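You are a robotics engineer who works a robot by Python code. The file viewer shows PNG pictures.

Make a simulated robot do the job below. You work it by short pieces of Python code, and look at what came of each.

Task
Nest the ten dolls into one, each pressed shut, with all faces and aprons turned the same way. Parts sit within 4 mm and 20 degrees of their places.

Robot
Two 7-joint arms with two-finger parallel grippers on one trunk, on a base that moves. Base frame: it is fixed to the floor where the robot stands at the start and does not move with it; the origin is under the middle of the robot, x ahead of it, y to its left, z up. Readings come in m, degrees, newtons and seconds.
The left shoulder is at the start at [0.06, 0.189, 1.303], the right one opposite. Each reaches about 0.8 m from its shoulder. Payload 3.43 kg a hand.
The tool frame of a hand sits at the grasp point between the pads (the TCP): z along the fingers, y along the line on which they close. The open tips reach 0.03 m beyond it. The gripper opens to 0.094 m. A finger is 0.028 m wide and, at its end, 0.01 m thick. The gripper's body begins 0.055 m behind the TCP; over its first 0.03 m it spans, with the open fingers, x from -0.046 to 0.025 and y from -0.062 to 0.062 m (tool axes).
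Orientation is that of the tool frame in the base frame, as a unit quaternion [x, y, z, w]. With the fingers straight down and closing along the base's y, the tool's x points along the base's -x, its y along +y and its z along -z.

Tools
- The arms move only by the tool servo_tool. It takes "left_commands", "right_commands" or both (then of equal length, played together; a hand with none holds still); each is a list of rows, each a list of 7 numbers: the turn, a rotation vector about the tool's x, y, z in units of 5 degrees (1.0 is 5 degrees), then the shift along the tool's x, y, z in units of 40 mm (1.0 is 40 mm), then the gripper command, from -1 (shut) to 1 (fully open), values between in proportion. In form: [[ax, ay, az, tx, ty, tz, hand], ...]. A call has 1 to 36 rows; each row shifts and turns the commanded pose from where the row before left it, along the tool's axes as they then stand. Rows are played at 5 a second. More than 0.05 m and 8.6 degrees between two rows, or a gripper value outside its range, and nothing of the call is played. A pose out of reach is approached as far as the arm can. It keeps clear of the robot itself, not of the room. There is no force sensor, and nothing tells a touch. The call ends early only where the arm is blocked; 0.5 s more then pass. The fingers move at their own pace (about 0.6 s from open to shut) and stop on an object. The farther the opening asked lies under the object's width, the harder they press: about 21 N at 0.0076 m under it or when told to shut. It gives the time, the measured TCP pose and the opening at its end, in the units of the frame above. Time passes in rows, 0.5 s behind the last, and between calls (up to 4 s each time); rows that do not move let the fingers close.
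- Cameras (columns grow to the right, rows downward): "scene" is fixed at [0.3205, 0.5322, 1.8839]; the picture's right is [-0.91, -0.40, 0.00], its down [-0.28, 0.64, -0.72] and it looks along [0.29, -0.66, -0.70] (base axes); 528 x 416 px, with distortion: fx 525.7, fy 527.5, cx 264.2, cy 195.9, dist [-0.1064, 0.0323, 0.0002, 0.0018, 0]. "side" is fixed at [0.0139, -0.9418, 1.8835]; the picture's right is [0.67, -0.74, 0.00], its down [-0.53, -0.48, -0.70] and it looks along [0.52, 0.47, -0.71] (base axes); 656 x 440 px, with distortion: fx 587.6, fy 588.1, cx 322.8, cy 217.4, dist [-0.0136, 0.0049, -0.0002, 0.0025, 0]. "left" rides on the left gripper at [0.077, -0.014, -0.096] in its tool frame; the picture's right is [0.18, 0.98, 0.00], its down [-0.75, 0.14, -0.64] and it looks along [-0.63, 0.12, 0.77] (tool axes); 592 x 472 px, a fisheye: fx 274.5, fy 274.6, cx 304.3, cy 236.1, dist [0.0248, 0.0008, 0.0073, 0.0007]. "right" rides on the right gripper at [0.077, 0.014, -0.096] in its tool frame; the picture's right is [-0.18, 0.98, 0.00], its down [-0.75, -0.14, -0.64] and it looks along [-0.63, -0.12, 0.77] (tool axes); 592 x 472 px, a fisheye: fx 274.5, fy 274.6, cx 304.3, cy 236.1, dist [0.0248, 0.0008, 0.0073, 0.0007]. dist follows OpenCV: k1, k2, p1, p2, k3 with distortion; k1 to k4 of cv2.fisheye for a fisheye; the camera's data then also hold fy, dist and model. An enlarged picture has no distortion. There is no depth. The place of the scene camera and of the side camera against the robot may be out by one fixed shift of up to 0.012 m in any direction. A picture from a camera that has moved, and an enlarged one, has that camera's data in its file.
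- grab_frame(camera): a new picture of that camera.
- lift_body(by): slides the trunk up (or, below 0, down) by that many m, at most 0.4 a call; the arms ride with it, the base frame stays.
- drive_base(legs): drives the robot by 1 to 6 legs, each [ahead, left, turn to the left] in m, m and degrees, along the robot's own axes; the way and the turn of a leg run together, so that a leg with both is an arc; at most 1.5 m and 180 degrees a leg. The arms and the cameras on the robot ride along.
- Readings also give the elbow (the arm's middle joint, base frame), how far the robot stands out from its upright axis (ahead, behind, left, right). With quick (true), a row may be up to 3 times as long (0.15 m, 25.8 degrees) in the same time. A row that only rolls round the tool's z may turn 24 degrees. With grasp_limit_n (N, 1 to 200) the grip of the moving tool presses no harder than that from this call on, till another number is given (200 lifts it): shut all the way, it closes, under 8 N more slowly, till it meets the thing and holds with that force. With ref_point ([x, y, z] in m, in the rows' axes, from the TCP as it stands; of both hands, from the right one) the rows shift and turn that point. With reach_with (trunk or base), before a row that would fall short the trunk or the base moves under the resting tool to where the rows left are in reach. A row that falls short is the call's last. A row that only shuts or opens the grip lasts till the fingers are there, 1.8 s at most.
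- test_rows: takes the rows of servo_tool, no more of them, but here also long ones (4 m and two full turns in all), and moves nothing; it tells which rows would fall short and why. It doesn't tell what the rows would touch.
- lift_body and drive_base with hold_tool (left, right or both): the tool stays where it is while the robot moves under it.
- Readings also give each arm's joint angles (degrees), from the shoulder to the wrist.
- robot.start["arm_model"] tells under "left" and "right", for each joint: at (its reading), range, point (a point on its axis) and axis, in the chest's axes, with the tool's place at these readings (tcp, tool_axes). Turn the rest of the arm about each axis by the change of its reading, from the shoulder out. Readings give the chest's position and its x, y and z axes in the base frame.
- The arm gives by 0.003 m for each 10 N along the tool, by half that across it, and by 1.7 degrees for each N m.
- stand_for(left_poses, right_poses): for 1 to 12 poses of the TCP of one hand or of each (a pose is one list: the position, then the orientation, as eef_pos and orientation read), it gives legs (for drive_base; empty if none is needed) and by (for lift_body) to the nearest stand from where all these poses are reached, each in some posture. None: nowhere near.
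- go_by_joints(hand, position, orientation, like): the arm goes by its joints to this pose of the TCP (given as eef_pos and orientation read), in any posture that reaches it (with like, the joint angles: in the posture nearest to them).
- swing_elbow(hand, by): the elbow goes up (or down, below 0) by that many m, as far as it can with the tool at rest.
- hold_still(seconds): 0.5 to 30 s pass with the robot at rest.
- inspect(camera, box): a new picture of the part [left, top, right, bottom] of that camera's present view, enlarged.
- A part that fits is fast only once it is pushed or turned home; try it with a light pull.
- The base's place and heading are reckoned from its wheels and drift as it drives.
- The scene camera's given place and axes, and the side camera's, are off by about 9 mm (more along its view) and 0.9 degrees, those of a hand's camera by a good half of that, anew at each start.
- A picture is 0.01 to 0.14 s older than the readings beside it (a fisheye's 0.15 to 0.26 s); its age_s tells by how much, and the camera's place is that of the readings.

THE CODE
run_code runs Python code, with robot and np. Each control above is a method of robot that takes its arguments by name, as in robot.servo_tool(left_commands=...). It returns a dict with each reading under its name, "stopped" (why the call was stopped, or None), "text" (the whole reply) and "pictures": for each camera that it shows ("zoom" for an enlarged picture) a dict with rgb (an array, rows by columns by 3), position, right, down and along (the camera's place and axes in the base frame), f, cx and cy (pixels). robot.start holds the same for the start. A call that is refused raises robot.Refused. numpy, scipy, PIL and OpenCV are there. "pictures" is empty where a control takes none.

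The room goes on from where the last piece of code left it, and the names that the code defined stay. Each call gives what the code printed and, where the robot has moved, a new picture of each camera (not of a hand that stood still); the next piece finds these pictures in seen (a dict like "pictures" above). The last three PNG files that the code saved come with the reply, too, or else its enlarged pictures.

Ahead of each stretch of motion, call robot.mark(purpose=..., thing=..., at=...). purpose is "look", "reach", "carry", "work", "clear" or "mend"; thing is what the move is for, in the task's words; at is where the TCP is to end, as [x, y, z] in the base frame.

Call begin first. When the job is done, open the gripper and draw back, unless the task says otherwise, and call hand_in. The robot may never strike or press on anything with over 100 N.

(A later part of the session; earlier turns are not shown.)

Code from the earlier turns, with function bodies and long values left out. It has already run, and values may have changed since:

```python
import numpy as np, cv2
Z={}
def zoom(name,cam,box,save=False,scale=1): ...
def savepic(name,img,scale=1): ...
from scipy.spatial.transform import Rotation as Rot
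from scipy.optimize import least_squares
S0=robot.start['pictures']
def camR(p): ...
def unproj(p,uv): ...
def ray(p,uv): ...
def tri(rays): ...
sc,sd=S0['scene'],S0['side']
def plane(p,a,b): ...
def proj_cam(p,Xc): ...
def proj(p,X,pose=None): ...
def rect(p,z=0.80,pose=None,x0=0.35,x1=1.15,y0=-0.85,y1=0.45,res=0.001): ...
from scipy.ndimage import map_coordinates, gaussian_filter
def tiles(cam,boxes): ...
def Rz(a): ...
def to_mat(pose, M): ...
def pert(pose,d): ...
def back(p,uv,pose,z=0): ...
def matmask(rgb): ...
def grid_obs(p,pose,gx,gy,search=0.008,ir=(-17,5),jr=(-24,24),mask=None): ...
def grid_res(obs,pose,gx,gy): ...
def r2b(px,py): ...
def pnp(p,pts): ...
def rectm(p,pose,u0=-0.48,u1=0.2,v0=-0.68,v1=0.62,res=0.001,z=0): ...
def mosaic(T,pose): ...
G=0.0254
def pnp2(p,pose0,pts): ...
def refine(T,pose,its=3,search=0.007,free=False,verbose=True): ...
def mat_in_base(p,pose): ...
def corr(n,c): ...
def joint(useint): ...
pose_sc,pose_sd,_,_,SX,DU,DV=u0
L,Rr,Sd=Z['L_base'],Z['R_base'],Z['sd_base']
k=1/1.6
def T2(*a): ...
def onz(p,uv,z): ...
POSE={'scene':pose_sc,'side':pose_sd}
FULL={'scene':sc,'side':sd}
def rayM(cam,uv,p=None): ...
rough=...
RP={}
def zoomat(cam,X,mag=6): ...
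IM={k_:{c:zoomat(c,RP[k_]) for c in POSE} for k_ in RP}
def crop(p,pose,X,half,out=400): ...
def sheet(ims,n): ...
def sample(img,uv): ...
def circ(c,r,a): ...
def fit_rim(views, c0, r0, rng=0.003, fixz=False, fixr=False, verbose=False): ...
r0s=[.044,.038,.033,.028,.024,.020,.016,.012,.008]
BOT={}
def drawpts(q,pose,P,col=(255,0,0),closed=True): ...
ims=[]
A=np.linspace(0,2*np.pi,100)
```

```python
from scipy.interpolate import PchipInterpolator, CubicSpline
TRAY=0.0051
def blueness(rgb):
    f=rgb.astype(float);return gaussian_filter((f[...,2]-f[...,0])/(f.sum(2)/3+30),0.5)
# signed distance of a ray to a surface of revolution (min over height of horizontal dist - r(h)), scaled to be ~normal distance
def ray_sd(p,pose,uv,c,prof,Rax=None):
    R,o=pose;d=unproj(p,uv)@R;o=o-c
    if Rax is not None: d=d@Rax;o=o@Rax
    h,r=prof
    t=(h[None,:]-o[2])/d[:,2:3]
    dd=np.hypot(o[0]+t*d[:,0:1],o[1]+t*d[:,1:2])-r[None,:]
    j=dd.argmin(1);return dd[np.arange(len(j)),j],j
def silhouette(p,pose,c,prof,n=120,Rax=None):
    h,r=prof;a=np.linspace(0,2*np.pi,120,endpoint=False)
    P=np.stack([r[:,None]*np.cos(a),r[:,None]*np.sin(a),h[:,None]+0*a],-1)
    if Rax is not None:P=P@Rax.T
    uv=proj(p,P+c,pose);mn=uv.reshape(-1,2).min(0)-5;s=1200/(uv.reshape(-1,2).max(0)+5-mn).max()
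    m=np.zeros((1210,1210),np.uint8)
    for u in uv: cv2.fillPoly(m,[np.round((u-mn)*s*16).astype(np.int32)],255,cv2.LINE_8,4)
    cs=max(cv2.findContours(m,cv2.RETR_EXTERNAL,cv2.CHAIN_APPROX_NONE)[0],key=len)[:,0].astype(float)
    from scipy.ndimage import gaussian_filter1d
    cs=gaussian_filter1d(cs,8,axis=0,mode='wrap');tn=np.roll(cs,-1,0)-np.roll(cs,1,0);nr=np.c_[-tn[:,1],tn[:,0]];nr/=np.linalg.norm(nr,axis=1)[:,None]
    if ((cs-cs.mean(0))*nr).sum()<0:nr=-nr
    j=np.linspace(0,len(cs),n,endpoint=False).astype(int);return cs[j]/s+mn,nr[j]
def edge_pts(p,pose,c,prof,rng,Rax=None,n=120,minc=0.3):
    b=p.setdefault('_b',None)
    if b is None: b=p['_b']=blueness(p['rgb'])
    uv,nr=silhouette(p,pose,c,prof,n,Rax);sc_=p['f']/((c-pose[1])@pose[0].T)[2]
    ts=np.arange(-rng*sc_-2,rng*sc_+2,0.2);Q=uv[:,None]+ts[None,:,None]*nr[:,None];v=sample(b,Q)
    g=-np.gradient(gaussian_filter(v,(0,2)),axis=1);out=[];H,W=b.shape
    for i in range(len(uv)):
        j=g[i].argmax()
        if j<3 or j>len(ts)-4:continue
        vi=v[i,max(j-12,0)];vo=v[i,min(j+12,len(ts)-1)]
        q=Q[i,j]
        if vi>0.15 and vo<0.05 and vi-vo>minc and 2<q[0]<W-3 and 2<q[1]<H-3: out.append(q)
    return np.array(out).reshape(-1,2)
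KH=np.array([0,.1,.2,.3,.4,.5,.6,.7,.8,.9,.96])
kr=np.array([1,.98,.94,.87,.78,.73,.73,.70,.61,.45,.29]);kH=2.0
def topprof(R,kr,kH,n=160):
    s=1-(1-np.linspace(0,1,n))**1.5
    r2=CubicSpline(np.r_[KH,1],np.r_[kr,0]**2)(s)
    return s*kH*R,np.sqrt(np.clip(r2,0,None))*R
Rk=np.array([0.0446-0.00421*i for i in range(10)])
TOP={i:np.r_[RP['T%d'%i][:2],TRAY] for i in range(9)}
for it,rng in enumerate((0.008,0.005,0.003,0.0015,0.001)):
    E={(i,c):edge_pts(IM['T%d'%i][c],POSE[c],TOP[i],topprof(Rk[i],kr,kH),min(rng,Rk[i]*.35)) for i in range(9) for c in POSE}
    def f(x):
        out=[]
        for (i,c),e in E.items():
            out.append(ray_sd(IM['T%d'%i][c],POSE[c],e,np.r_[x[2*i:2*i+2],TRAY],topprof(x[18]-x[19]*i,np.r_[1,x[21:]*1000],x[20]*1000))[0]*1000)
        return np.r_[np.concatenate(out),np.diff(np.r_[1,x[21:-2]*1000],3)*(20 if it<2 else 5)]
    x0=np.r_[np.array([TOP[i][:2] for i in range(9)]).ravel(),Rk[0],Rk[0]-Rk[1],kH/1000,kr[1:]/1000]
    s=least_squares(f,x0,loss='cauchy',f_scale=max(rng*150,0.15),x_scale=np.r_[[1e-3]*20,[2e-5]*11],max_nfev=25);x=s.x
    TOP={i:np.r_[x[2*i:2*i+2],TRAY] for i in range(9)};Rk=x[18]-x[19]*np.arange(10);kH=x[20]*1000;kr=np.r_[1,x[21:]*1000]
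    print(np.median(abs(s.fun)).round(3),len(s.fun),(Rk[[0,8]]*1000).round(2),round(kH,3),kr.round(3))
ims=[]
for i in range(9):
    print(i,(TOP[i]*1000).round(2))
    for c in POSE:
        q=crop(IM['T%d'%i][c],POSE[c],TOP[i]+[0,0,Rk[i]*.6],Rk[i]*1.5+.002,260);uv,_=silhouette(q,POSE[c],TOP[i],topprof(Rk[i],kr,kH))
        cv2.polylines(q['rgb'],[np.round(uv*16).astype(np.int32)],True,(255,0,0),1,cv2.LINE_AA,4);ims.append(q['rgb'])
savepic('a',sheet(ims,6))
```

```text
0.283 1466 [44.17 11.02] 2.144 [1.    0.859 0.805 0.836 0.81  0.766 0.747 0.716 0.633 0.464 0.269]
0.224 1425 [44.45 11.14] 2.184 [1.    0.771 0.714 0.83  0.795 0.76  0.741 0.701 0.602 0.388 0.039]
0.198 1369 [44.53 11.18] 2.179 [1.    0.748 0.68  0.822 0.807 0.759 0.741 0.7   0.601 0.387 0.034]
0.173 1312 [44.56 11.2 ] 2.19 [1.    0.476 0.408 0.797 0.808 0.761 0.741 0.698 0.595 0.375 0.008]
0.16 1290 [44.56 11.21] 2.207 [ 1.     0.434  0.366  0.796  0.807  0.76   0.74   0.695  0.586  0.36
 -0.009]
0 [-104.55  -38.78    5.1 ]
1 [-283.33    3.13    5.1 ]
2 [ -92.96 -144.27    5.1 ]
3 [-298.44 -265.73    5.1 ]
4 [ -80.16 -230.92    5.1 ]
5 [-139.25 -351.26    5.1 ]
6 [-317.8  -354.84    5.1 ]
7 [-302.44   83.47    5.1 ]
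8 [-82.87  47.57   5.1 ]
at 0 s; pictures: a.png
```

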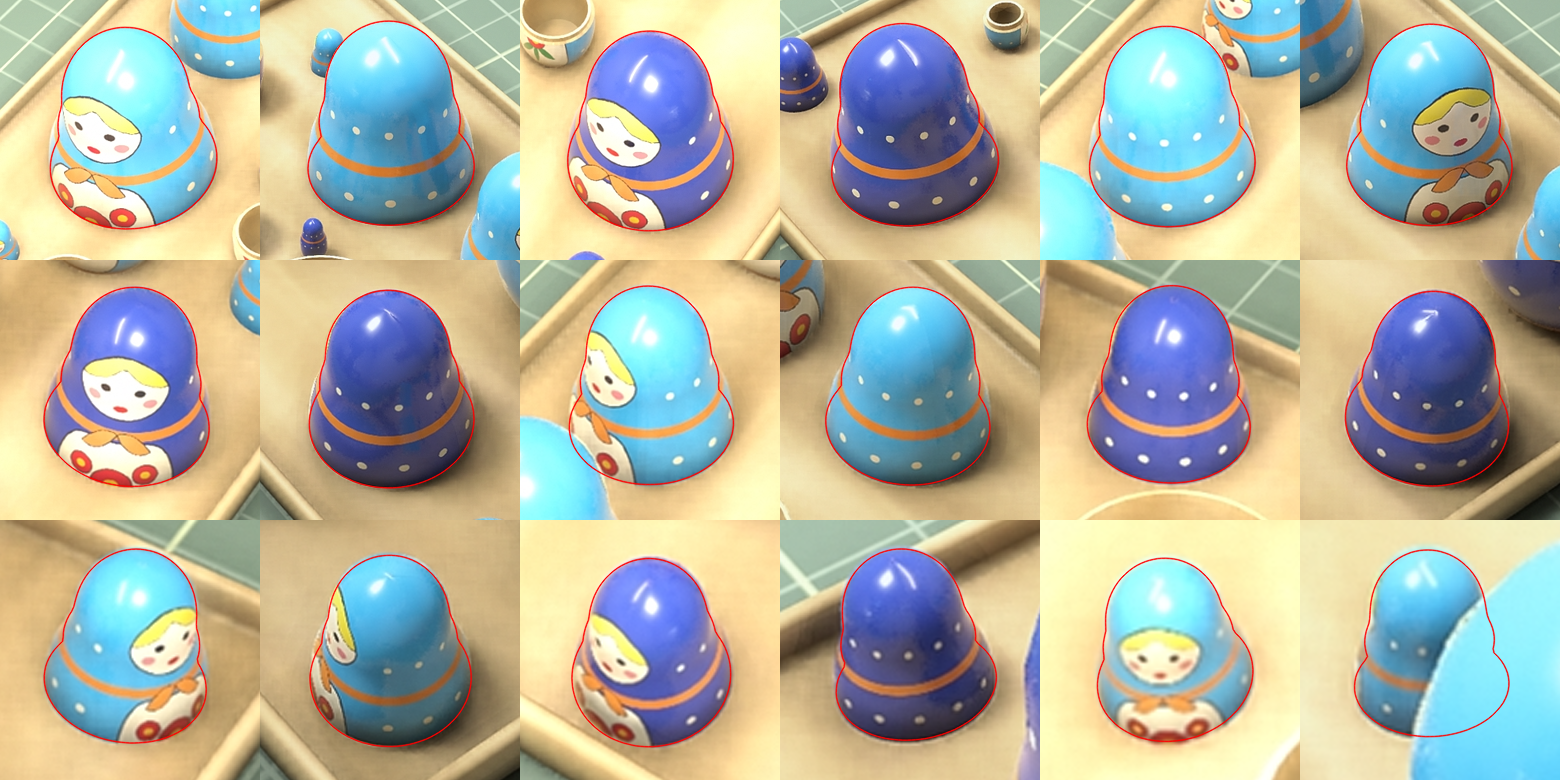

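```python
def blueness(rgb):
    f=rgb.astype(float);return gaussian_filter((f[...,2]-f[...,0])/(gaussian_filter(f.sum(2)/3,4)+30),0.5)
for k_ in IM:
    for c in IM[k_]: IM[k_][c].pop('_b',None)
kr=np.array([1,.99,.96,.90,.83,.77,.745,.715,.64,.48,.31]);kH=2.1
for it,rng in enumerate((0.002,0.002,0.0015,0.001)):
    E={(i,c):edge_pts(IM['T%d'%i][c],POSE[c],TOP[i],topprof(Rk[i],kr,kH),min(rng,Rk[i]*.1),minc=0.2) for i in range(9) for c in POSE}
    def f(x):
        out=[]
        for (i,c),e in E.items():
            out.append(ray_sd(IM['T%d'%i][c],POSE[c],e,np.r_[x[2*i:2*i+2],TRAY],topprof(x[18]-x[19]*i,np.r_[1,x[21:]*1000],x[20]*1000))[0]*1000)
        r=np.concatenate(out);r=np.sign(r)*np.sqrt(np.log1p((r/0.25)**2))*0.25
        return np.r_[r,np.diff(np.r_[1,x[21:-1]*1000]**2,3)*10,(x[-1]*1000/x[-2]/1000-0.65)*30]
    x0=np.r_[np.array([TOP[i][:2] for i in range(9)]).ravel(),Rk[0],Rk[0]-Rk[1],kH/1000,kr[1:]/1000]
    s=least_squares(f,x0,x_scale=np.r_[[1e-3]*20,[2e-5]*11],max_nfev=25);x=s.x
    TOP={i:np.r_[x[2*i:2*i+2],TRAY] for i in range(9)};Rk=x[18]-x[19]*np.arange(10);kH=x[20]*1000;kr=np.r_[1,x[21:]*1000]
    print(np.median(abs(s.fun)).round(3),len(s.fun),(Rk[[0,8]]*1000).round(2),round(kH,3),kr.round(3))
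ims=[]
for i in range(9):
    print(i,(TOP[i]*1000).round(2))
    for c in POSE:
        q=crop(IM['T%d'%i][c],POSE[c],TOP[i]+[0,0,Rk[i]*.6],Rk[i]*1.5+.002,260);uv,_=silhouette(q,POSE[c],TOP[i],topprof(Rk[i],kr,kH))
        cv2.polylines(q['rgb'],[np.round(uv*16).astype(np.int32)],True,(255,0,0),1,cv2.LINE_AA,4);ims.append(q['rgb'])
savepic('a',sheet(ims,6))
```

```text
0.14 1212 [44.76 11.35] 2.077 [1.    0.969 0.909 0.851 0.802 0.765 0.744 0.714 0.638 0.488 0.318]
0.144 1247 [44.74 11.34] 2.076 [1.    0.92  0.866 0.837 0.805 0.766 0.743 0.715 0.638 0.49  0.319]
0.139 1259 [44.74 11.35] 2.075 [1.    0.904 0.849 0.831 0.81  0.767 0.743 0.714 0.639 0.49  0.319]
0.14 1248 [44.74 11.35] 2.076 [1.    0.906 0.851 0.832 0.81  0.768 0.743 0.714 0.638 0.49  0.319]
0 [-104.51  -38.82    5.1 ]
1 [-283.33    3.28    5.1 ]
2 [ -92.92 -144.25    5.1 ]
3 [-298.41 -265.69    5.1 ]
4 [ -80.13 -230.98    5.1 ]
5 [-139.36 -351.22    5.1 ]
6 [-317.84 -354.78    5.1 ]
7 [-302.53   83.4     5.1 ]
8 [-82.9   47.65   5.1 ]
at 0 s; pictures: a.png
```

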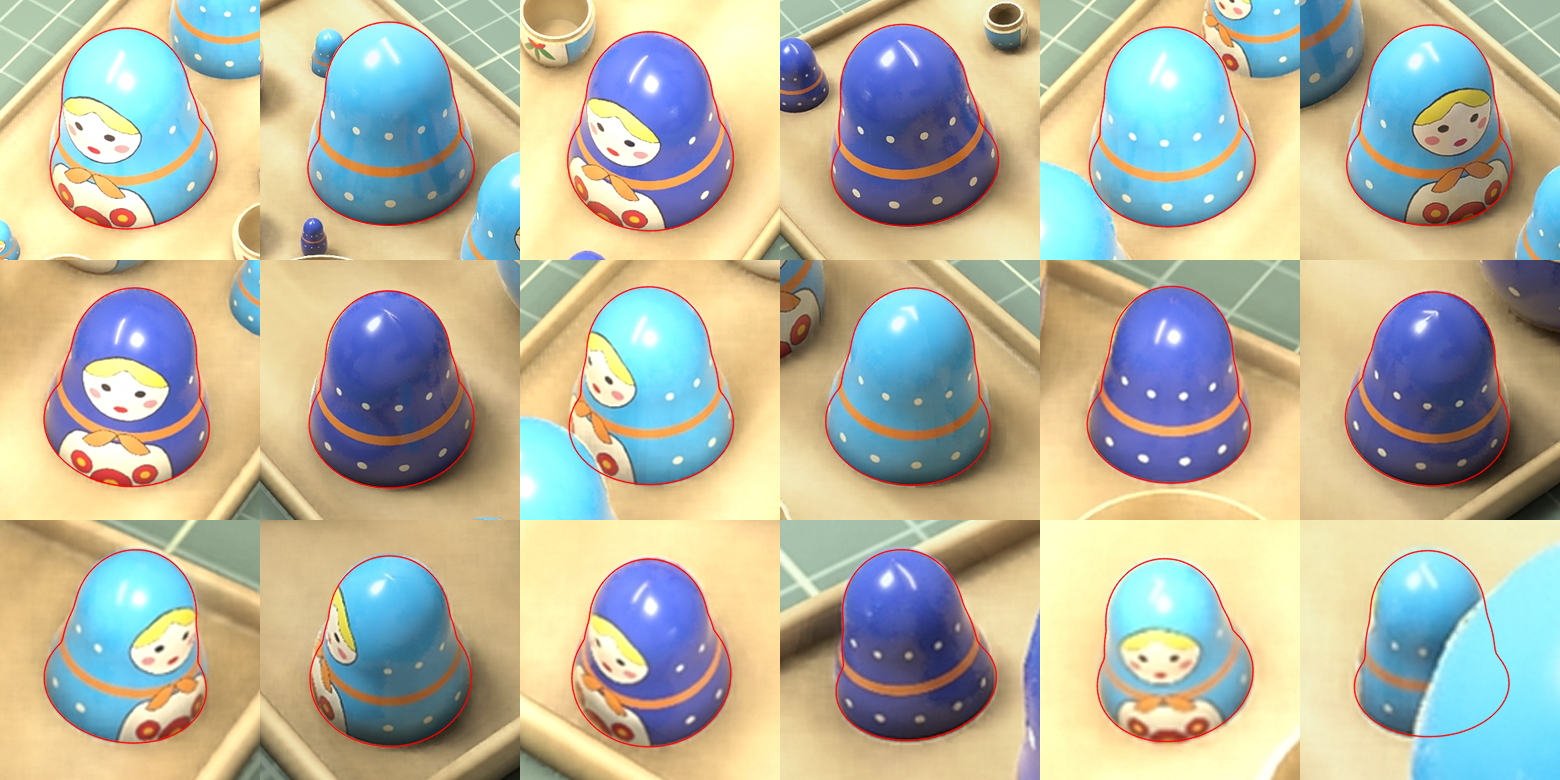

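```python
def edge_pts(p,pose,c,prof,rng,Rax=None,n=120,minc=0.2):
    b=p.get('_b')
    if b is None: b=p['_b']=blueness(p['rgb'])
    uv,nr=silhouette(p,pose,c,prof,n,Rax);sc_=p['f']/((c-pose[1])@pose[0].T)[2]
    ts=np.arange(-rng*sc_-3,rng*sc_+3,0.2);Q=uv[:,None]+ts[None,:,None]*nr[:,None];v=sample(b,Q)
    col=sample(p['rgb'].astype(float),Q);org=((col[...,0]-col[...,1])/(col[...,0]+10)>0.25).any(1)
    org=org|np.roll(org,1)|np.roll(org,-1)|np.roll(org,2)|np.roll(org,-2)
    g=-np.gradient(gaussian_filter(v,(0,2)),axis=1);out=[];H,W=b.shape
    for i in range(len(uv)):
        j=g[i].argmax()
        if org[i] or j<3 or j>len(ts)-4:continue
        vi=v[i,max(j-12,0)];vo=v[i,min(j+12,len(ts)-1)]
        q=Q[i,j]
        if vi>0.1 and vo<0.05 and vi-vo>minc and 2<q[0]<W-3 and 2<q[1]<H-3: out.append(q)
    return np.array(out).reshape(-1,2)
kr=np.array([1,.99,.96,.90,.83,.77,.745,.715,.64,.48,.31])
for it,rng in enumerate((0.002,0.0015,0.001)):
    E={(i,c):edge_pts(IM['T%d'%i][c],POSE[c],TOP[i],topprof(Rk[i],kr,kH),min(rng,Rk[i]*.1),n=200) for i in range(9) for c in POSE}
    x0=np.r_[np.array([TOP[i][:2] for i in range(9)]).ravel(),Rk[0],Rk[0]-Rk[1],kH/1000,kr[1:]/1000]
    s=least_squares(f,x0,x_scale=np.r_[[1e-3]*20,[2e-5]*11],max_nfev=25);x=s.x
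    TOP={i:np.r_[x[2*i:2*i+2],TRAY] for i in range(9)};Rk=x[18]-x[19]*np.arange(10);kH=x[20]*1000;kr=np.r_[1,x[21:]*1000]
    print(np.median(abs(s.fun)).round(3),len(s.fun),(Rk[[0,8]]*1000).round(2),round(kH,3),kr.round(3))
ims=[]
for i in (1,4,7):
    for c in POSE:
        q=crop(IM['T%d'%i][c],POSE[c],TOP[i]+[0,0,Rk[i]*.6],Rk[i]*1.5+.002,500);uv,_=silhouette(q,POSE[c],TOP[i],topprof(Rk[i],kr,kH))
        cv2.polylines(q['rgb'],[np.round(uv*16).astype(np.int32)],True,(255,0,0),1,cv2.LINE_AA,4);ims.append(q['rgb'])
savepic('a',sheet(ims,3))
def unwrap(views,c,prof,n=720,rows=110,Rax=None,ret_w=False):
    h,r=prof;hh=np.linspace(h[-1],h[0],rows);rr=np.interp(hh,h,r);dr=np.gradient(rr,hh);a=np.arange(n)*2*np.pi/n
    P=np.stack([rr[:,None]*np.cos(a),rr[:,None]*np.sin(a),hh[:,None]+0*a],-1)
    N=np.stack([np.cos(a)+0*rr[:,None],np.sin(a)+0*rr[:,None],-dr[:,None]+0*a],-1);N/=np.linalg.norm(N,axis=-1,keepdims=True)
    if Rax is not None:P=P@Rax.T;N=N@Rax.T
    P=P+c
    best=np.full((rows,n),0.12);out=np.zeros((rows,n,3))
    for p,pose in views:
        d=pose[1]-P;d/=np.linalg.norm(d,axis=-1,keepdims=True);w=(d*N).sum(-1)
        uv=proj(p,P,pose);H,W=p['rgb'].shape[:2];w[(uv[...,0]<0)|(uv[...,0]>W-1)|(uv[...,1]<0)|(uv[...,1]>H-1)]=0
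        col=sample(p['rgb'].astype(float),uv);m=w>best;out[m]=col[m];best[m]=w[m]
    return (out.astype(np.uint8),best) if ret_w else out.astype(np.uint8)
def ticks(im,label=''):
    im=np.vstack([np.zeros((14,im.shape[1],3),np.uint8),im]);n=im.shape[1]
    for a in range(0,360,10):
        cv2.line(im,(a*n//360,10 if a%30 else 0),(a*n//360,16),(255,255,255),1)
        if a%30==0:cv2.putText(im,str(a),(a*n//360+2,9),0,0.33,(255,255,0),1)
    cv2.putText(im,label,(2,30),0,0.5,(255,0,0),2);return im
savepic('b',sheet([ticks(unwrap([(IM['T%d'%i][c],POSE[c]) for c in POSE],TOP[i],topprof(Rk[i],kr,kH),rows=180),'T%d'%i) for i in range(9)],2))
```

```text
0.144 2151 [44.74 11.31] 2.077 [1.    0.973 0.911 0.855 0.81  0.767 0.744 0.716 0.639 0.49  0.319]
0.139 2155 [44.75 11.31] 2.078 [1.    0.972 0.91  0.855 0.809 0.766 0.743 0.716 0.639 0.489 0.318]
0.141 2151 [44.75 11.32] 2.08 [1.    0.972 0.91  0.855 0.808 0.765 0.743 0.715 0.638 0.487 0.317]
at 0 s; pictures: a.png, b.png
```

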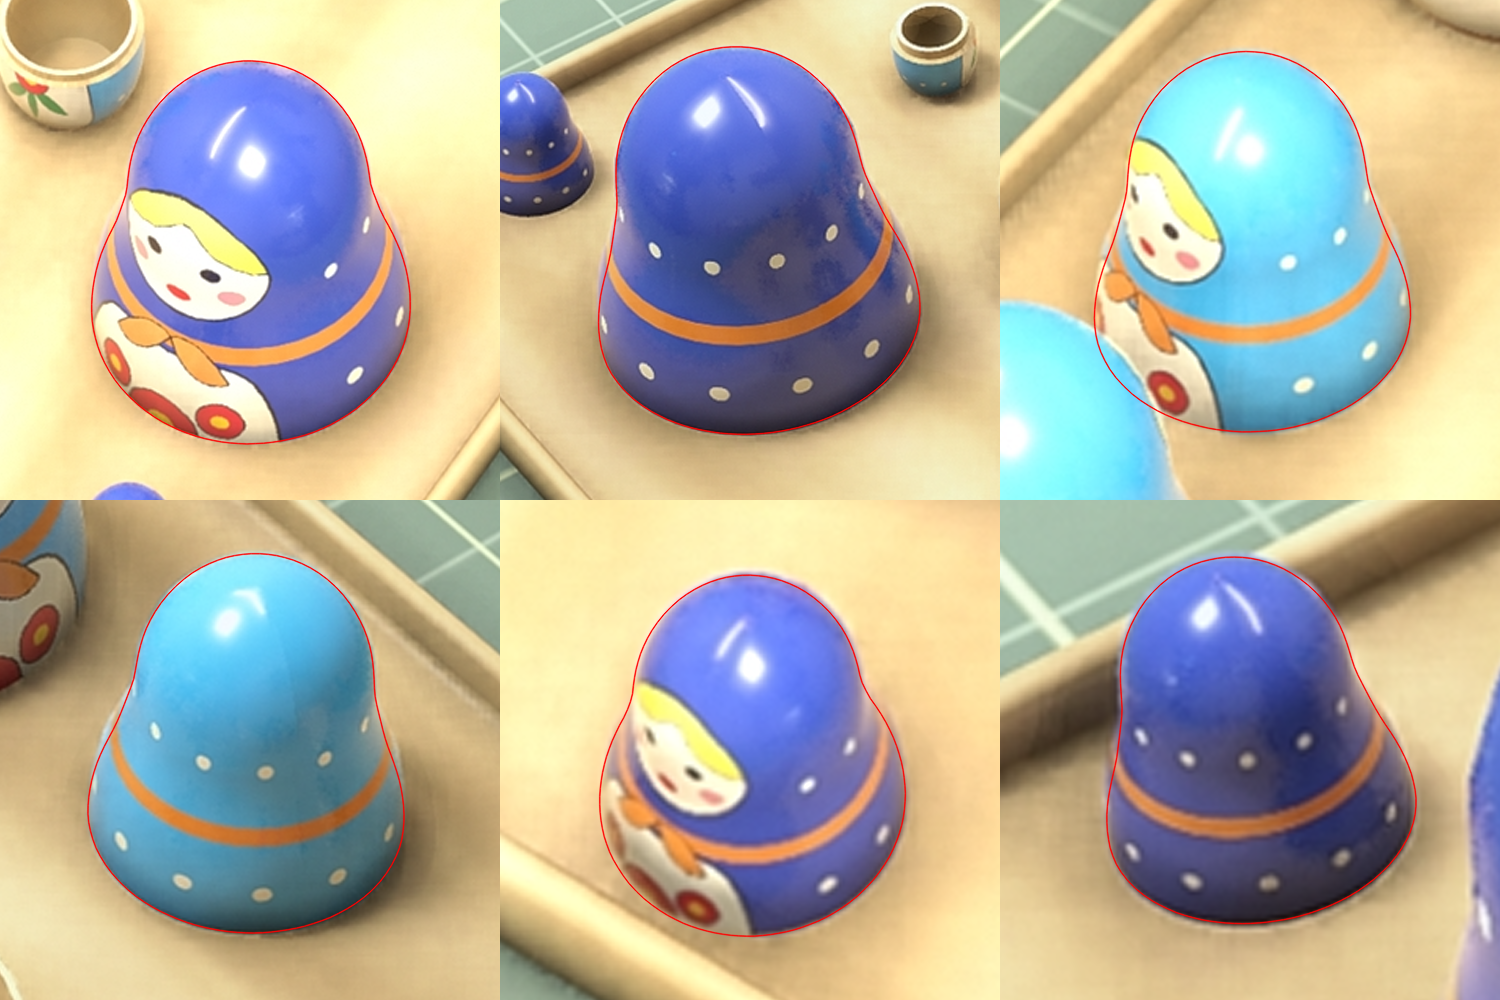

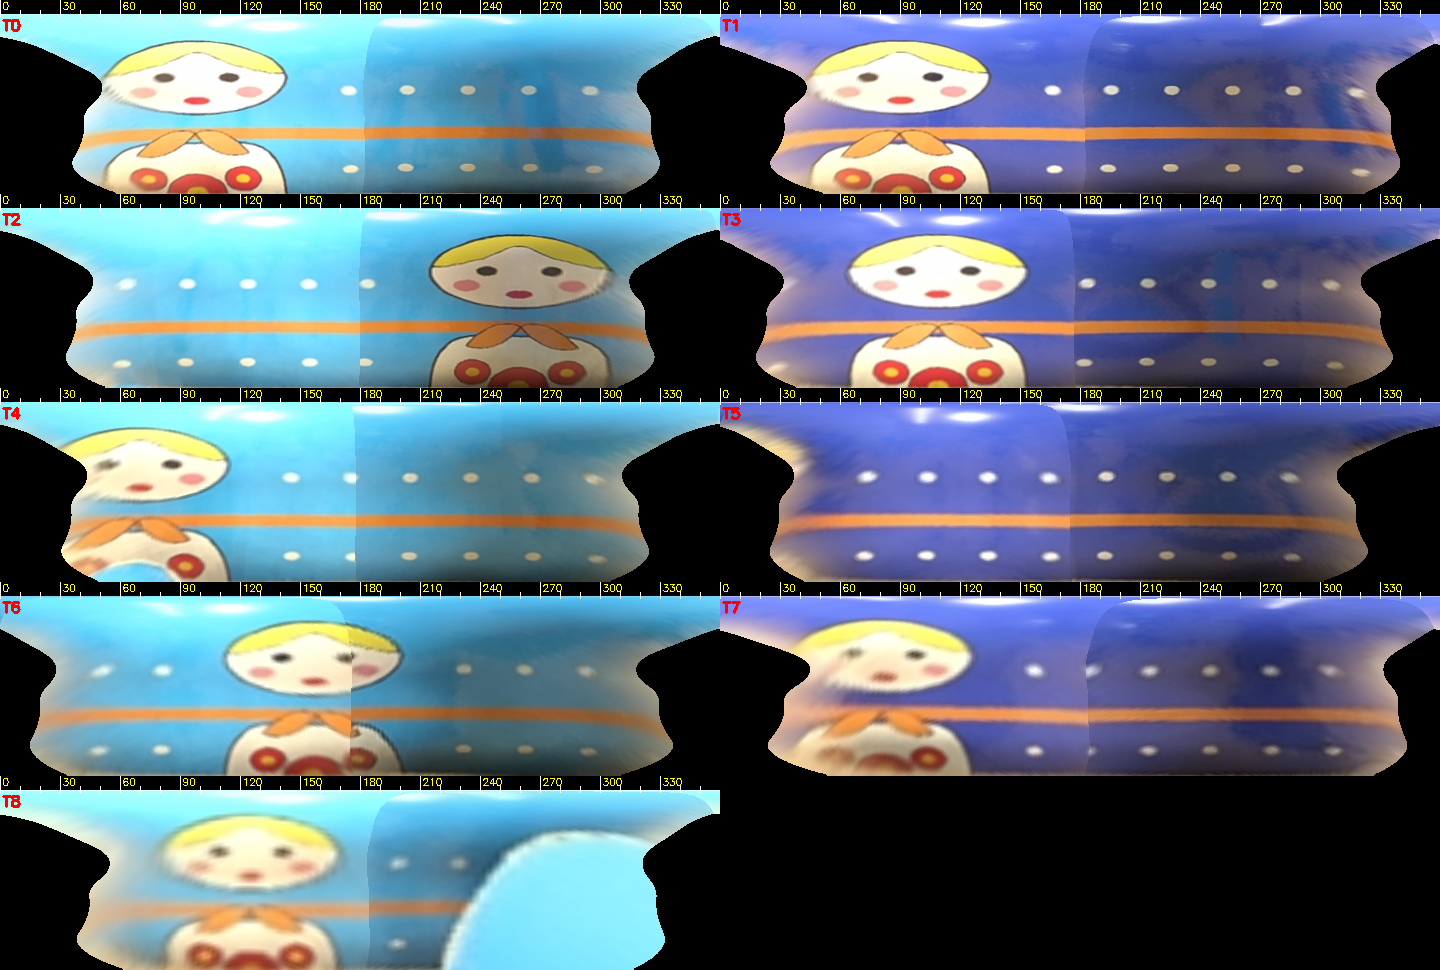

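```python
kr=np.array([1,.995,.96,.89,.81,.762,.745,.715,.638,.487,.317]);kH=2.08
Rk=np.array([0.04475-0.0042*i for i in range(10)])
KB=np.array([0,.15,.35,.6,.8,1.]);kb=np.array([.62,.78,.9,.975,.995,1.]);kHb=1.26
def botprof(R,kb=None,kHb_=None,n=60):
    kb=globals()['kb'] if kb is None else kb;kHb_=kHb if kHb_ is None else kHb_
    s=np.linspace(0,1,n);return s*kHb_*R,CubicSpline(KB,kb)(s)*R
def dollprof(R):
    a,b=botprof(R);c,d=topprof(R,kr,kH);return np.r_[a[:-1],c+a[-1]],np.r_[b[:-1],d]
BP={i:np.r_[BOT[i][:2],TRAY if i else 0] for i in range(9)}
# shoulder circle: blue -> wood edge on the near side
for i in range(9):
    res=[]
    for c in POSE:
        p=IM['B%d'%i][c];b=blueness(p['rgb']);o=POSE[c][1];a0=np.arctan2(o[1]-BP[i][1],o[0]-BP[i][0]);a=a0+np.radians(np.arange(-70,71,3))
        hs=np.arange(-.009,0,.00005)+BOT[i][2]
        P=np.stack(np.broadcast_arrays(BP[i][0]+Rk[i]*np.cos(a)[:,None],BP[i][1]+Rk[i]*np.sin(a)[:,None],hs[None]),-1)
        v=sample(b,proj(p,P,POSE[c]));g=-np.gradient(gaussian_filter(v,(0,2)),axis=1);j=g.argmax(1);ok=v[:,:20].mean(1)>0.15
        hh=hs[j][ok]-BP[i][2];aa=np.abs(a-a0)[ok]
        res.append((np.median(hh[aa<.6])*1000 if (aa<.6).any() else np.nan,np.median(hh[aa>.8])*1000))
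    print(i,np.round(res,2).ravel(),'rim',round((BOT[i][2]-BP[i][2])*1000,2),'R',Rk[i]*1000)
S9=np.r_[RP['S9'][:2],TRAY];R9=Rk[9]
for rng in (0.002,0.001,0.0006):
    E={c:edge_pts(IM['S9'][c],POSE[c],S9,dollprof(R9),rng,n=200) for c in POSE}
    s=least_squares(lambda x:np.concatenate([ray_sd(IM['S9'][c],POSE[c],E[c],np.r_[x[:2],TRAY],dollprof(x[2]))[0]*1000 for c in E]),np.r_[S9[:2],R9],loss='cauchy',f_scale=.2,x_scale=.001)
    S9=np.r_[s.x[:2],TRAY];R9=s.x[2];print((s.x*1000).round(2),np.median(abs(s.fun)))
ims=[]
for k_,cc,pr,R_ in (('B1',BP[1],botprof(Rk[1]),Rk[1]),('B4',BP[4],botprof(Rk[4]),Rk[4]),('S9',S9,dollprof(R9),R9*1.4)):
    for c in POSE:
        q=crop(IM[k_][c],POSE[c],cc+[0,0,R_*.8],R_*1.5+.002,500);uv,_=silhouette(q,POSE[c],cc,pr)
        cv2.polylines(q['rgb'],[np.round(uv*16).astype(np.int32)],True,(255,0,0),1,cv2.LINE_AA,4);ims.append(q['rgb'])
savepic('a',sheet(ims,3))
savepic('b',sheet([ticks(unwrap([(IM['B%d'%i][c],POSE[c]) for c in POSE],BP[i],botprof(Rk[i]),rows=130),'B%d'%i) for i in range(9)]+[ticks(unwrap([(IM['S9'][c],POSE[c]) for c in POSE],S9,dollprof(R9),rows=130),'S9')],2))
```

```text
0 [56.65 56.6  56.95 56.85] rim 60.0 R 44.75
numpy/_core/fromnumeric.py:3860: RuntimeWarning: Mean of empty slice.
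  return _methods._mean(a, axis=axis, dtype=dtype,
numpy/_core/_methods.py:144: RuntimeWarning: invalid value encountered in scalar divide
  ret = ret.dtype.type(ret / rcount)
1 [51.27 51.17 51.47   nan] rim 54.72 R 40.55
2 [46.25 46.1  46.45 46.57] rim 49.55 R 36.35
3 [41.02 40.49 41.04 41.04] rim 44.24 R 32.15
4 [35.6  35.4  35.98 35.98] rim 39.08 R 27.95
5 [  nan   nan 30.44   nan] rim 33.72 R 23.75
6 [25.15 24.85 25.2  25.15] rim 28.4 R 19.549999999999997
7 [19.74   nan   nan   nan] rim 23.19 R 15.35
8 [14.61   nan 14.81 14.71] rim 18.01 R 11.15
[-174.81  -68.06    7.39] 0.22502936652359606
[-174.84  -68.05    7.39] 0.2407129563798899
[-174.83  -68.04    7.39] 0.24844607086545178
at 0 s; pictures: a.png, b.png
```

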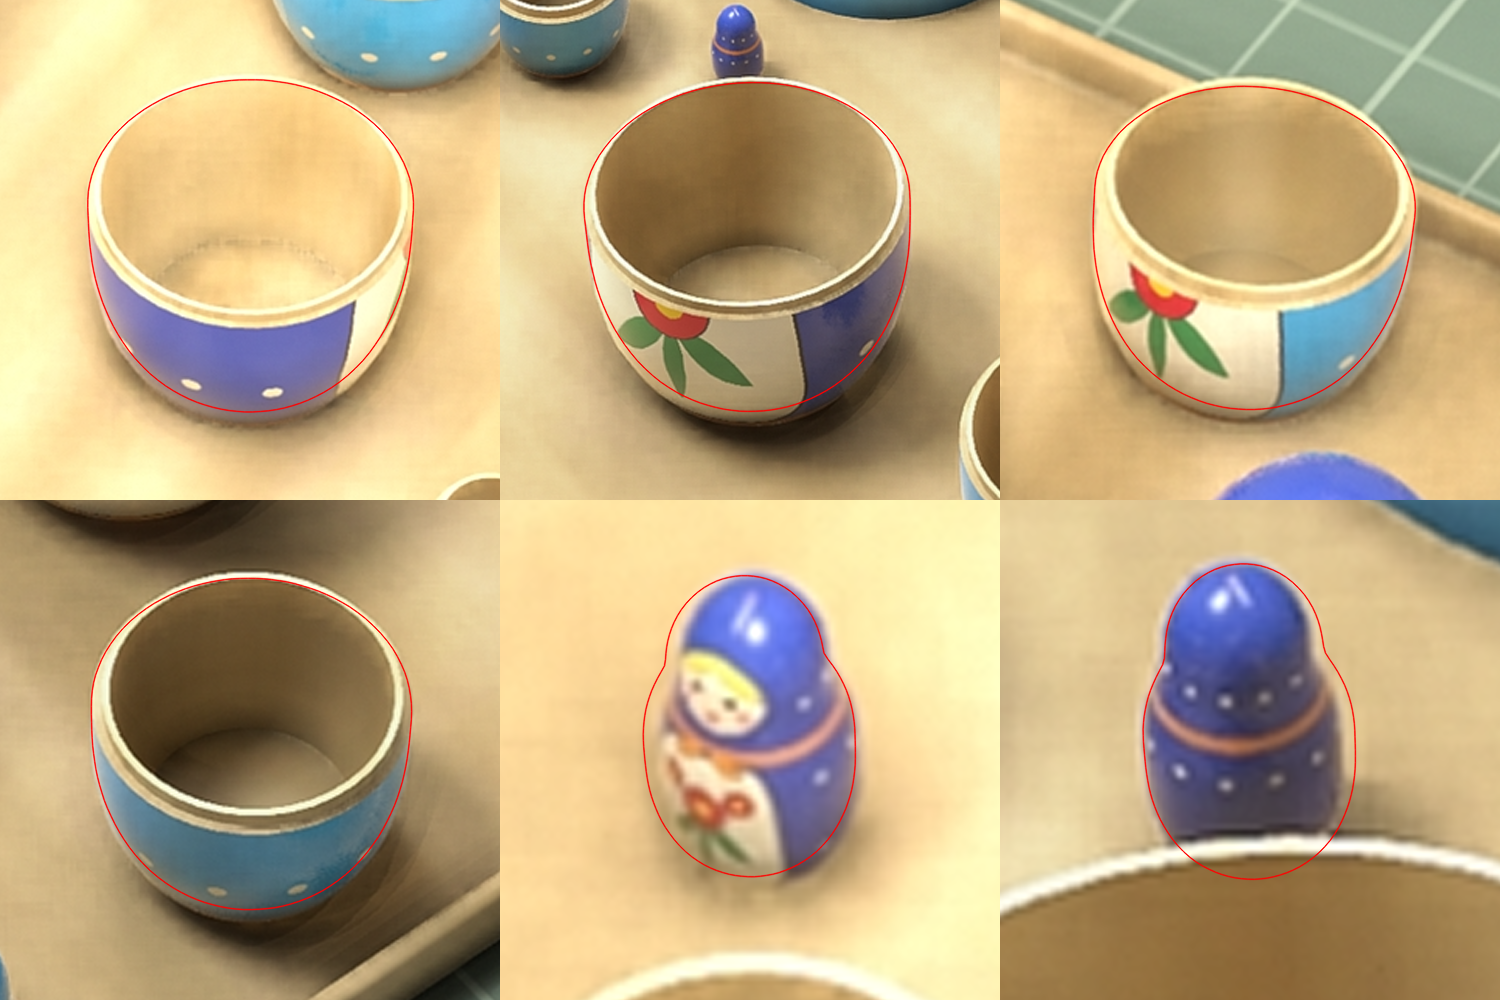

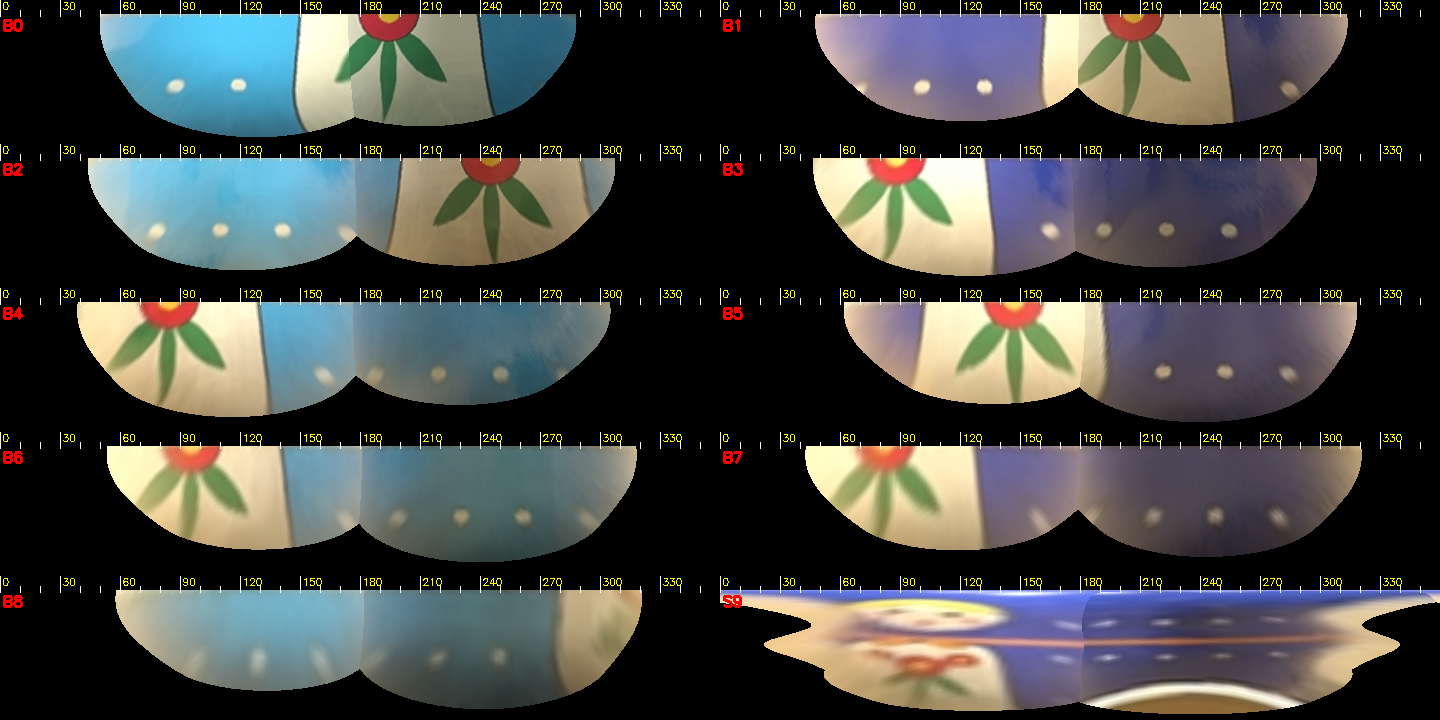

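```python
kb=np.array([.72,.83,.93,.985,1.0,1.0])
HB=np.array([0.0568-0.00526*i for i in range(10)]);HT=HB/0.38*0.62;LIP=0.0032
def topprof2(i):
    h,r=topprof(Rk[i],kr,kH);return h/h[-1]*HT[i],r
def botprof2(i):
    h,r=botprof(Rk[i]);return h/h[-1]*HB[i],r
def dollprof2(i):
    a,b=botprof2(i);c,d=topprof2(i);return np.r_[a[:-1],c+a[-1]],np.r_[b[:-1],d]
def fit_sil(views,c0,prof,rngs=(0.002,0.001,0.0006),fixz=True,scale=False):
    c=np.array(c0,float);sr=sh=1.
    for rng in rngs:
        pr=(prof[0]*sh,prof[1]*sr)
        E=[edge_pts(p,q,c,pr,rng,n=200) for p,q in views]
        def f(x):
            cc=np.r_[x[:2],c[2] if fixz else x[2]];pr=(prof[0]*(1+x[3]*50*scale),prof[1]*(1+x[4]*50*scale))
            return np.concatenate([ray_sd(p,q,e,cc,pr)[0]*1000 for (p,q),e in zip(views,E) if len(e)])
        s=least_squares(f,np.r_[c,(sh-1)/50,(sr-1)/50],loss='cauchy',f_scale=.2,x_scale=.001)
        c=np.r_[s.x[:2],c[2] if fixz else s.x[2]];sh=1+s.x[3]*50*scale;sr=1+s.x[4]*50*scale
    return c,sh,sr,np.median(abs(s.fun)),[len(e) for e in E]
for i in range(9):
    c,sh,sr,e,n=fit_sil([(IM['T%d'%i][c],POSE[c]) for c in POSE],TOP[i],topprof2(i),scale=True)
    print(i,(c*1000).round(2),'H',round(HT[i]*sh*1000,2),round(HT[i]*1000,2),'R',round(Rk[i]*sr*1000,2),round(e,3),n);TOP[i]=c
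c,sh,sr,e,n=fit_sil([(IM['S9'][c],POSE[c]) for c in POSE],S9,dollprof2(9),scale=True);print((c*1000).round(2),(HB[9]+HT[9])*sh,Rk[9]*sr,e,n);S9=c
MB=(Rz(-10.1),np.array([0.9055,-0.1595,0.8137]))
def b2m(X,M=None):M=M or MB;return (np.array(X)-M[1])@M[0]
def m2b(X,M=None):M=M or MB;return np.array(X)@M[0].T+M[1]
tipL=b2m([0.349,-0.029,1.125])
g1=zoomat('scene',tipL,5);g2=zoomat('side',tipL,5)
savepic('a',np.vstack([g1['rgb'],g2['rgb'][:,60:588]]),1.5)
zoom('Rf','right',[140,140,520,330]);savepic('b',Z['Rf']['rgb'],2)
savepic('c',ticks(unwrap([(IM['S9'][c],POSE[c]) for c in POSE],S9,dollprof2(9),rows=260),'S9'),1.5)
# room
def onzM(cam,uv,z):
    o,d=rayM(cam,np.array(uv)/2);return (o+d*(z-o[2])/d[2]).round(3)
print('mat back edge',onzM('side',(522,143),0),onzM('side',(1102,594),0),'front edge',onzM('scene',(545,826),0),onzM('scene',(715,573),0),onzM('side',(610,860),0))
for z in (0.55,0.6,0.65,0.7):print(z,'shelf',onzM('scene',(0,266),z),onzM('scene',(436,10),z),onzM('side',(825,2),z),onzM('side',(1312,248),z))
print('side table corner',tri([rayM('scene',(345,81)),rayM('side',(520,342))]))
for z in (-0.05,-0.1):print(onzM('scene',(572,275),z),onzM('scene',(1056,510),z))
print('leg',b2m([-0.297,-0.62,0]),'feet',b2m([0.574,0.493,0]),b2m([0.377,-0.685,0]),b2m([0.584,0.497,0.397]))
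```

```text
0 [-104.41  -38.77    5.1 ] H 92.78 92.67 R 44.86 0.125 [95, 156]
1 [-283.19    3.36    5.1 ] H 83.81 84.09 R 40.67 0.101 [82, 89]
2 [ -92.91 -144.34    5.1 ] H 75.72 75.51 R 36.45 0.132 [138, 122]
3 [-298.4  -265.75    5.1 ] H 67.14 66.93 R 32.05 0.15 [88, 101]
4 [ -80.07 -230.95    5.1 ] H 58.35 58.35 R 28.13 0.07 [120, 166]
5 [-139.47 -351.13    5.1 ] H 49.92 49.76 R 23.6 0.103 [144, 116]
6 [-317.87 -354.67    5.1 ] H 41.6 41.18 R 19.52 0.112 [125, 102]
7 [-302.76   83.28    5.1 ] H 32.76 32.6 R 15.21 0.097 [105, 125]
8 [-83.06  47.6    5.1 ] H 24.28 24.02 R 10.81 0.126 [132, 115]
[-175.47  -68.14    5.1 ] 0.02568408401963458 0.006599098050687861 0.06532404931321786 [84, 96]
mat back edge [0.165 0.573 0.   ] [ 0.16  -0.609  0.   ] front edge [-0.457  0.185  0.   ] [-0.458 -0.206  0.   ] [-0.458 -0.522  0.   ]
0.55 shelf [0.058 0.25  0.55 ] [ 0.05  -0.347  0.55 ] [ 0.067 -0.175  0.55 ] [ 0.072 -0.675  0.55 ]
0.6 shelf [-0.014  0.282  0.6  ] [-0.021 -0.258  0.6  ] [-0.012 -0.25   0.6  ] [-0.007 -0.7    0.6  ]
0.65 shelf [-0.085  0.313  0.65 ] [-0.093 -0.17   0.65 ] [-0.09  -0.324  0.65 ] [-0.086 -0.725  0.65 ]
0.7 shelf [-0.157  0.345  0.7  ] [-0.164 -0.081  0.7  ] [-0.169 -0.399  0.7  ] [-0.166 -0.75   0.7  ]
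side table corner (array([-0.14189243, -0.70319377,  0.22437499]), [np.float64(0.0033363619145724928), np.float64(0.0033363619145725483)])
[ 0.044 -0.676 -0.05 ] [-0.807 -0.606 -0.05 ]
[ 0.076 -0.732 -0.1  ] [-0.812 -0.659 -0.1  ]
leg [-1.1031087 -0.6642422 -0.8137   ] feet [-0.44078959  0.58425426 -0.8137    ] [-0.42815472 -0.61003774 -0.8137    ] [-0.43164603  0.58994594 -0.4167    ]
at 0 s; pictures: a.png, b.png, c.png
```

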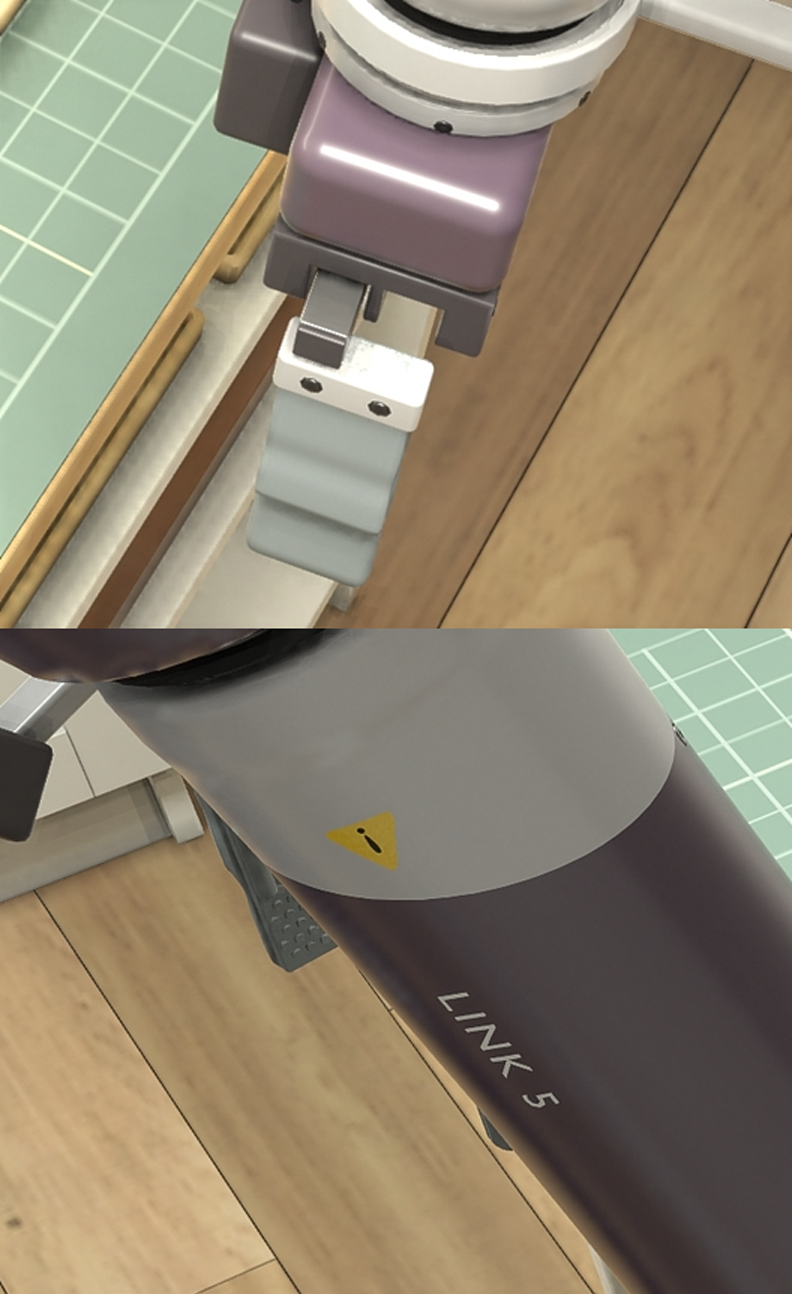

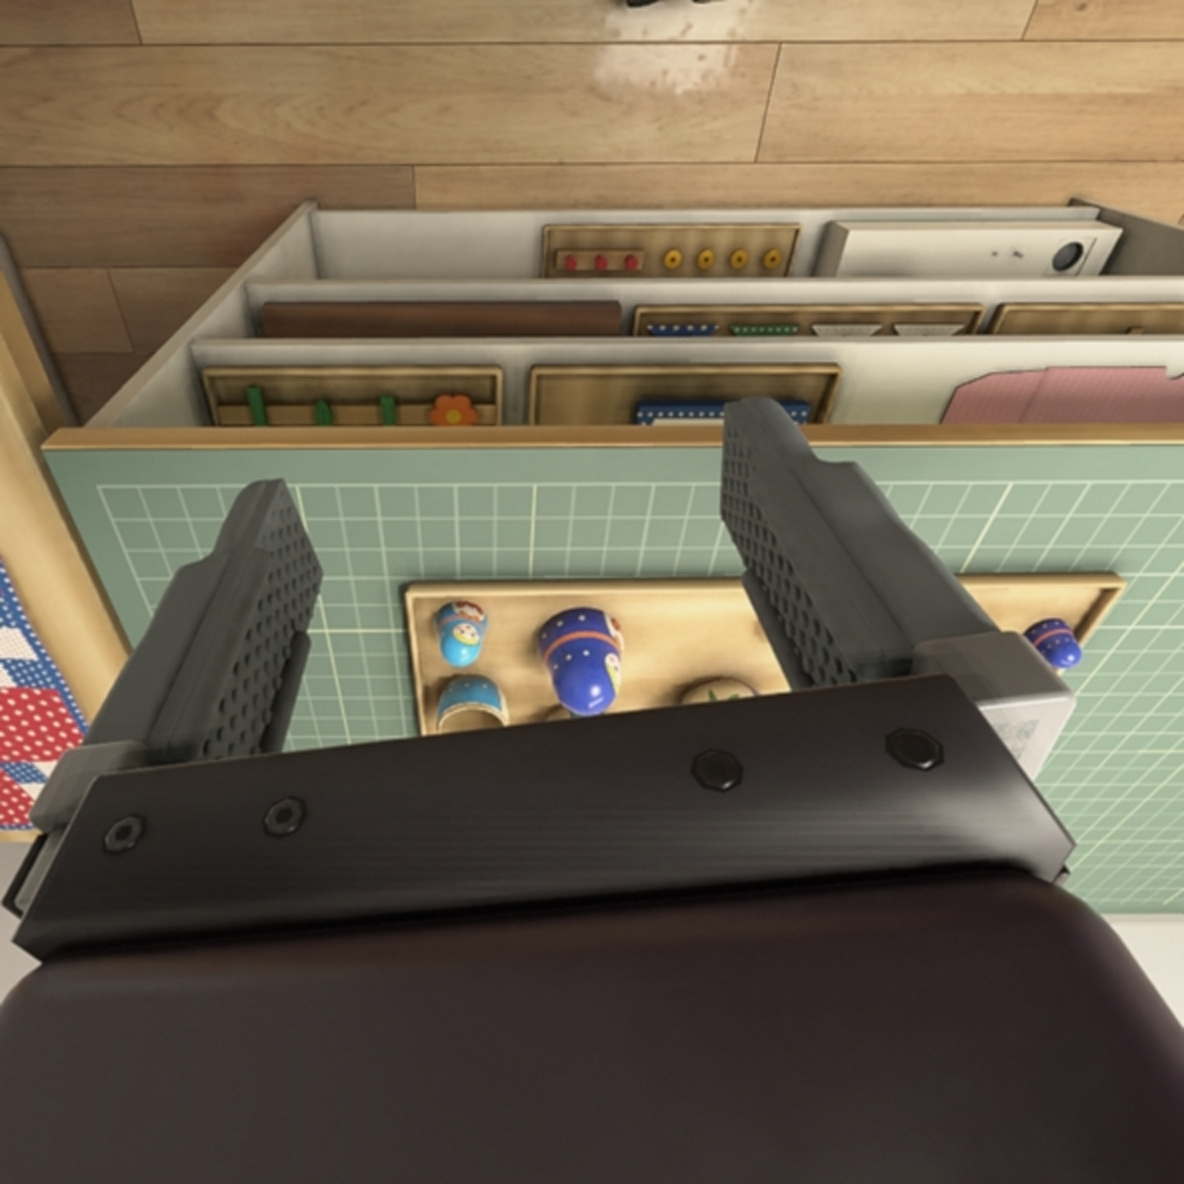

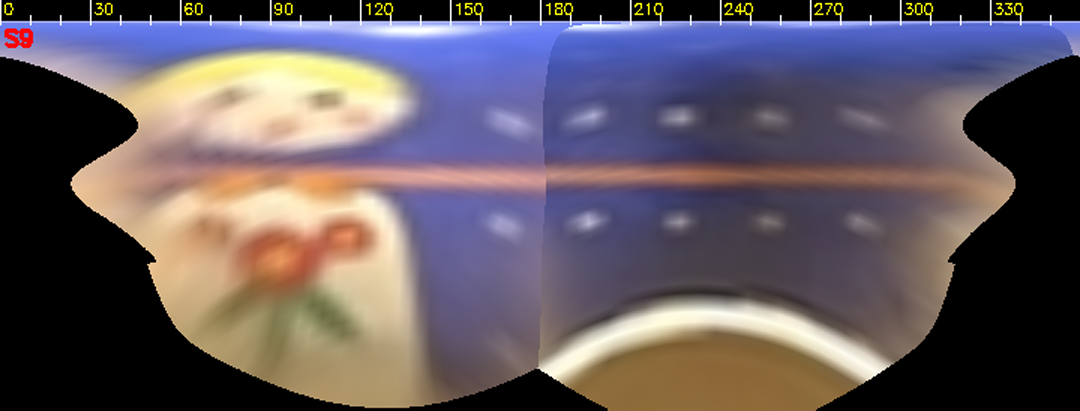

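```python
def grid_res2(obs,pose):
    r=grid_res(obs,pose,G*(1+SX),G);i=obs[:,1].astype(int)
    return (r-np.where(obs[:,0]==0,DU[np.clip(i+17,0,22)],DV[np.clip(i+23,0,45)]))*1000
def grid_pose(T,pose,searches=(0.011,0.008,0.005,0.004),verbose=True,maxd=0.75):
    for se in searches:
        obs=np.vstack([grid_obs(t,pose,G*(1+SX),G,se,ir=(-17,6),jr=(-23,23)) for t in T])
        R,o=pose;d=np.c_[obs[:,2:4],np.ones(len(obs))]@R;X=o+d*(-o[2]/d[:,2])[:,None];dist=np.linalg.norm(X-o,axis=1)
        obs=obs[dist<maxd];dist=dist[dist<maxd];w=np.minimum(1,(0.3/dist))*np.minimum(1,o[2]/dist/0.5)
        s=least_squares(lambda d:grid_res2(obs,pert(pose,d))*w,np.zeros(6),loss='cauchy',f_scale=se*100 if se>0.0045 else 0.1,x_scale=0.001);pose=pert(pose,s.x)
    J=s.jac;sig=np.sqrt(np.diag(np.linalg.inv(J.T@J)))*1.5*np.median(abs(s.fun))
    if verbose:print('grid',len(obs),'mad',np.median(abs(s.fun)).round(3),'cam',(pose[1]*1000).round(2),'sig mm',(sig[3:]*1000).round(2))
    return pose
for h,boxes in (('right',[(140,160,340,300),(330,160,560,300)]),('left',[(10,90,230,260),(220,130,480,310)])):
    p=S0[h];T=tiles(h,boxes);g=to_mat((camR(p),p['position']),MB)
    q=grid_pose(T,g);print(h,'guess',(g[1]*1000).round(1));Rm,om=mat_in_base(p,q);print(Rot.from_matrix(Rm).as_rotvec(degrees=True).round(2),om.round(4))
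    if h=='right':HP0=q
# inner floor: far arc in each view
ims=[]
for i in (1,2,4):
    for c in POSE:
        q=crop(IM['B%d'%i][c],POSE[c],BP[i]+[0,0,Rk[i]*.8],Rk[i]*1.2,500)
        a0=np.arctan2(*(POSE[c][1]-BP[i])[[1,0]])+np.pi
        for da in (-.6,0,.6):
            drawpts(q,POSE[c],circ(BP[i]+[0,0,.003],Rk[i]*.72-.003,a0+da+np.linspace(-.1,.1,5)),closed=False)
        ims.append(q['rgb'])
savepic('a',sheet(ims,3))
# arm model
AM=robot.start['arm_model']['right'];q0=np.array(AM['at']);QR=np.array(AM['range']);PT=np.array(AM['point']);AX=np.array(AM['axis']);AX/=np.linalg.norm(AX,axis=1)[:,None]
def fk(q,allpts=False):
    R=np.eye(3);t=np.zeros(3);pts=[]
    for i in range(7):
        pts.append(R@PT[i]+t)
        Ri=Rot.from_rotvec(AX[i]*np.radians(q[i]-q0[i])).as_matrix();t=t+R@(PT[i]-Ri@PT[i]);R=R@Ri
    out=(R@np.array(AM['tool_axes']).T,R@np.array(AM['tcp'])+t)
    return (out,np.array(pts)) if allpts else out
def ik(R,p,qi,m=3):
    def f(q):
        Rq,pq=fk(q);return np.r_[(pq-p)*1000,Rot.from_matrix(Rq.T@R).as_rotvec()*300,(q-qi)*0.003]
    s=least_squares(f,np.clip(qi,QR[:,0]+m+.1,QR[:,1]-m-.1),bounds=(QR[:,0]+m,QR[:,1]-m));return s.x,np.linalg.norm(s.fun[:6])
```

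```text
grid 459 mad 0.012 cam [-656.38 -338.13  381.29] sig mm [0.01 0.01 0.01]
right guess [-654.2 -334.7  379.6]
[ -0.08   0.04 -10.4 ] [ 0.9091 -0.1608  0.8112]
grid 1015 mad 0.026 cam [-647.42    6.95  416.18] sig mm [0.02 0.02 0.02]
left guess [-641.9    2.9  418.6]
[ 0.09 -0.35 -9.57] [ 0.9139 -0.1581  0.8199]
at 0 s; pictures: a.png
```

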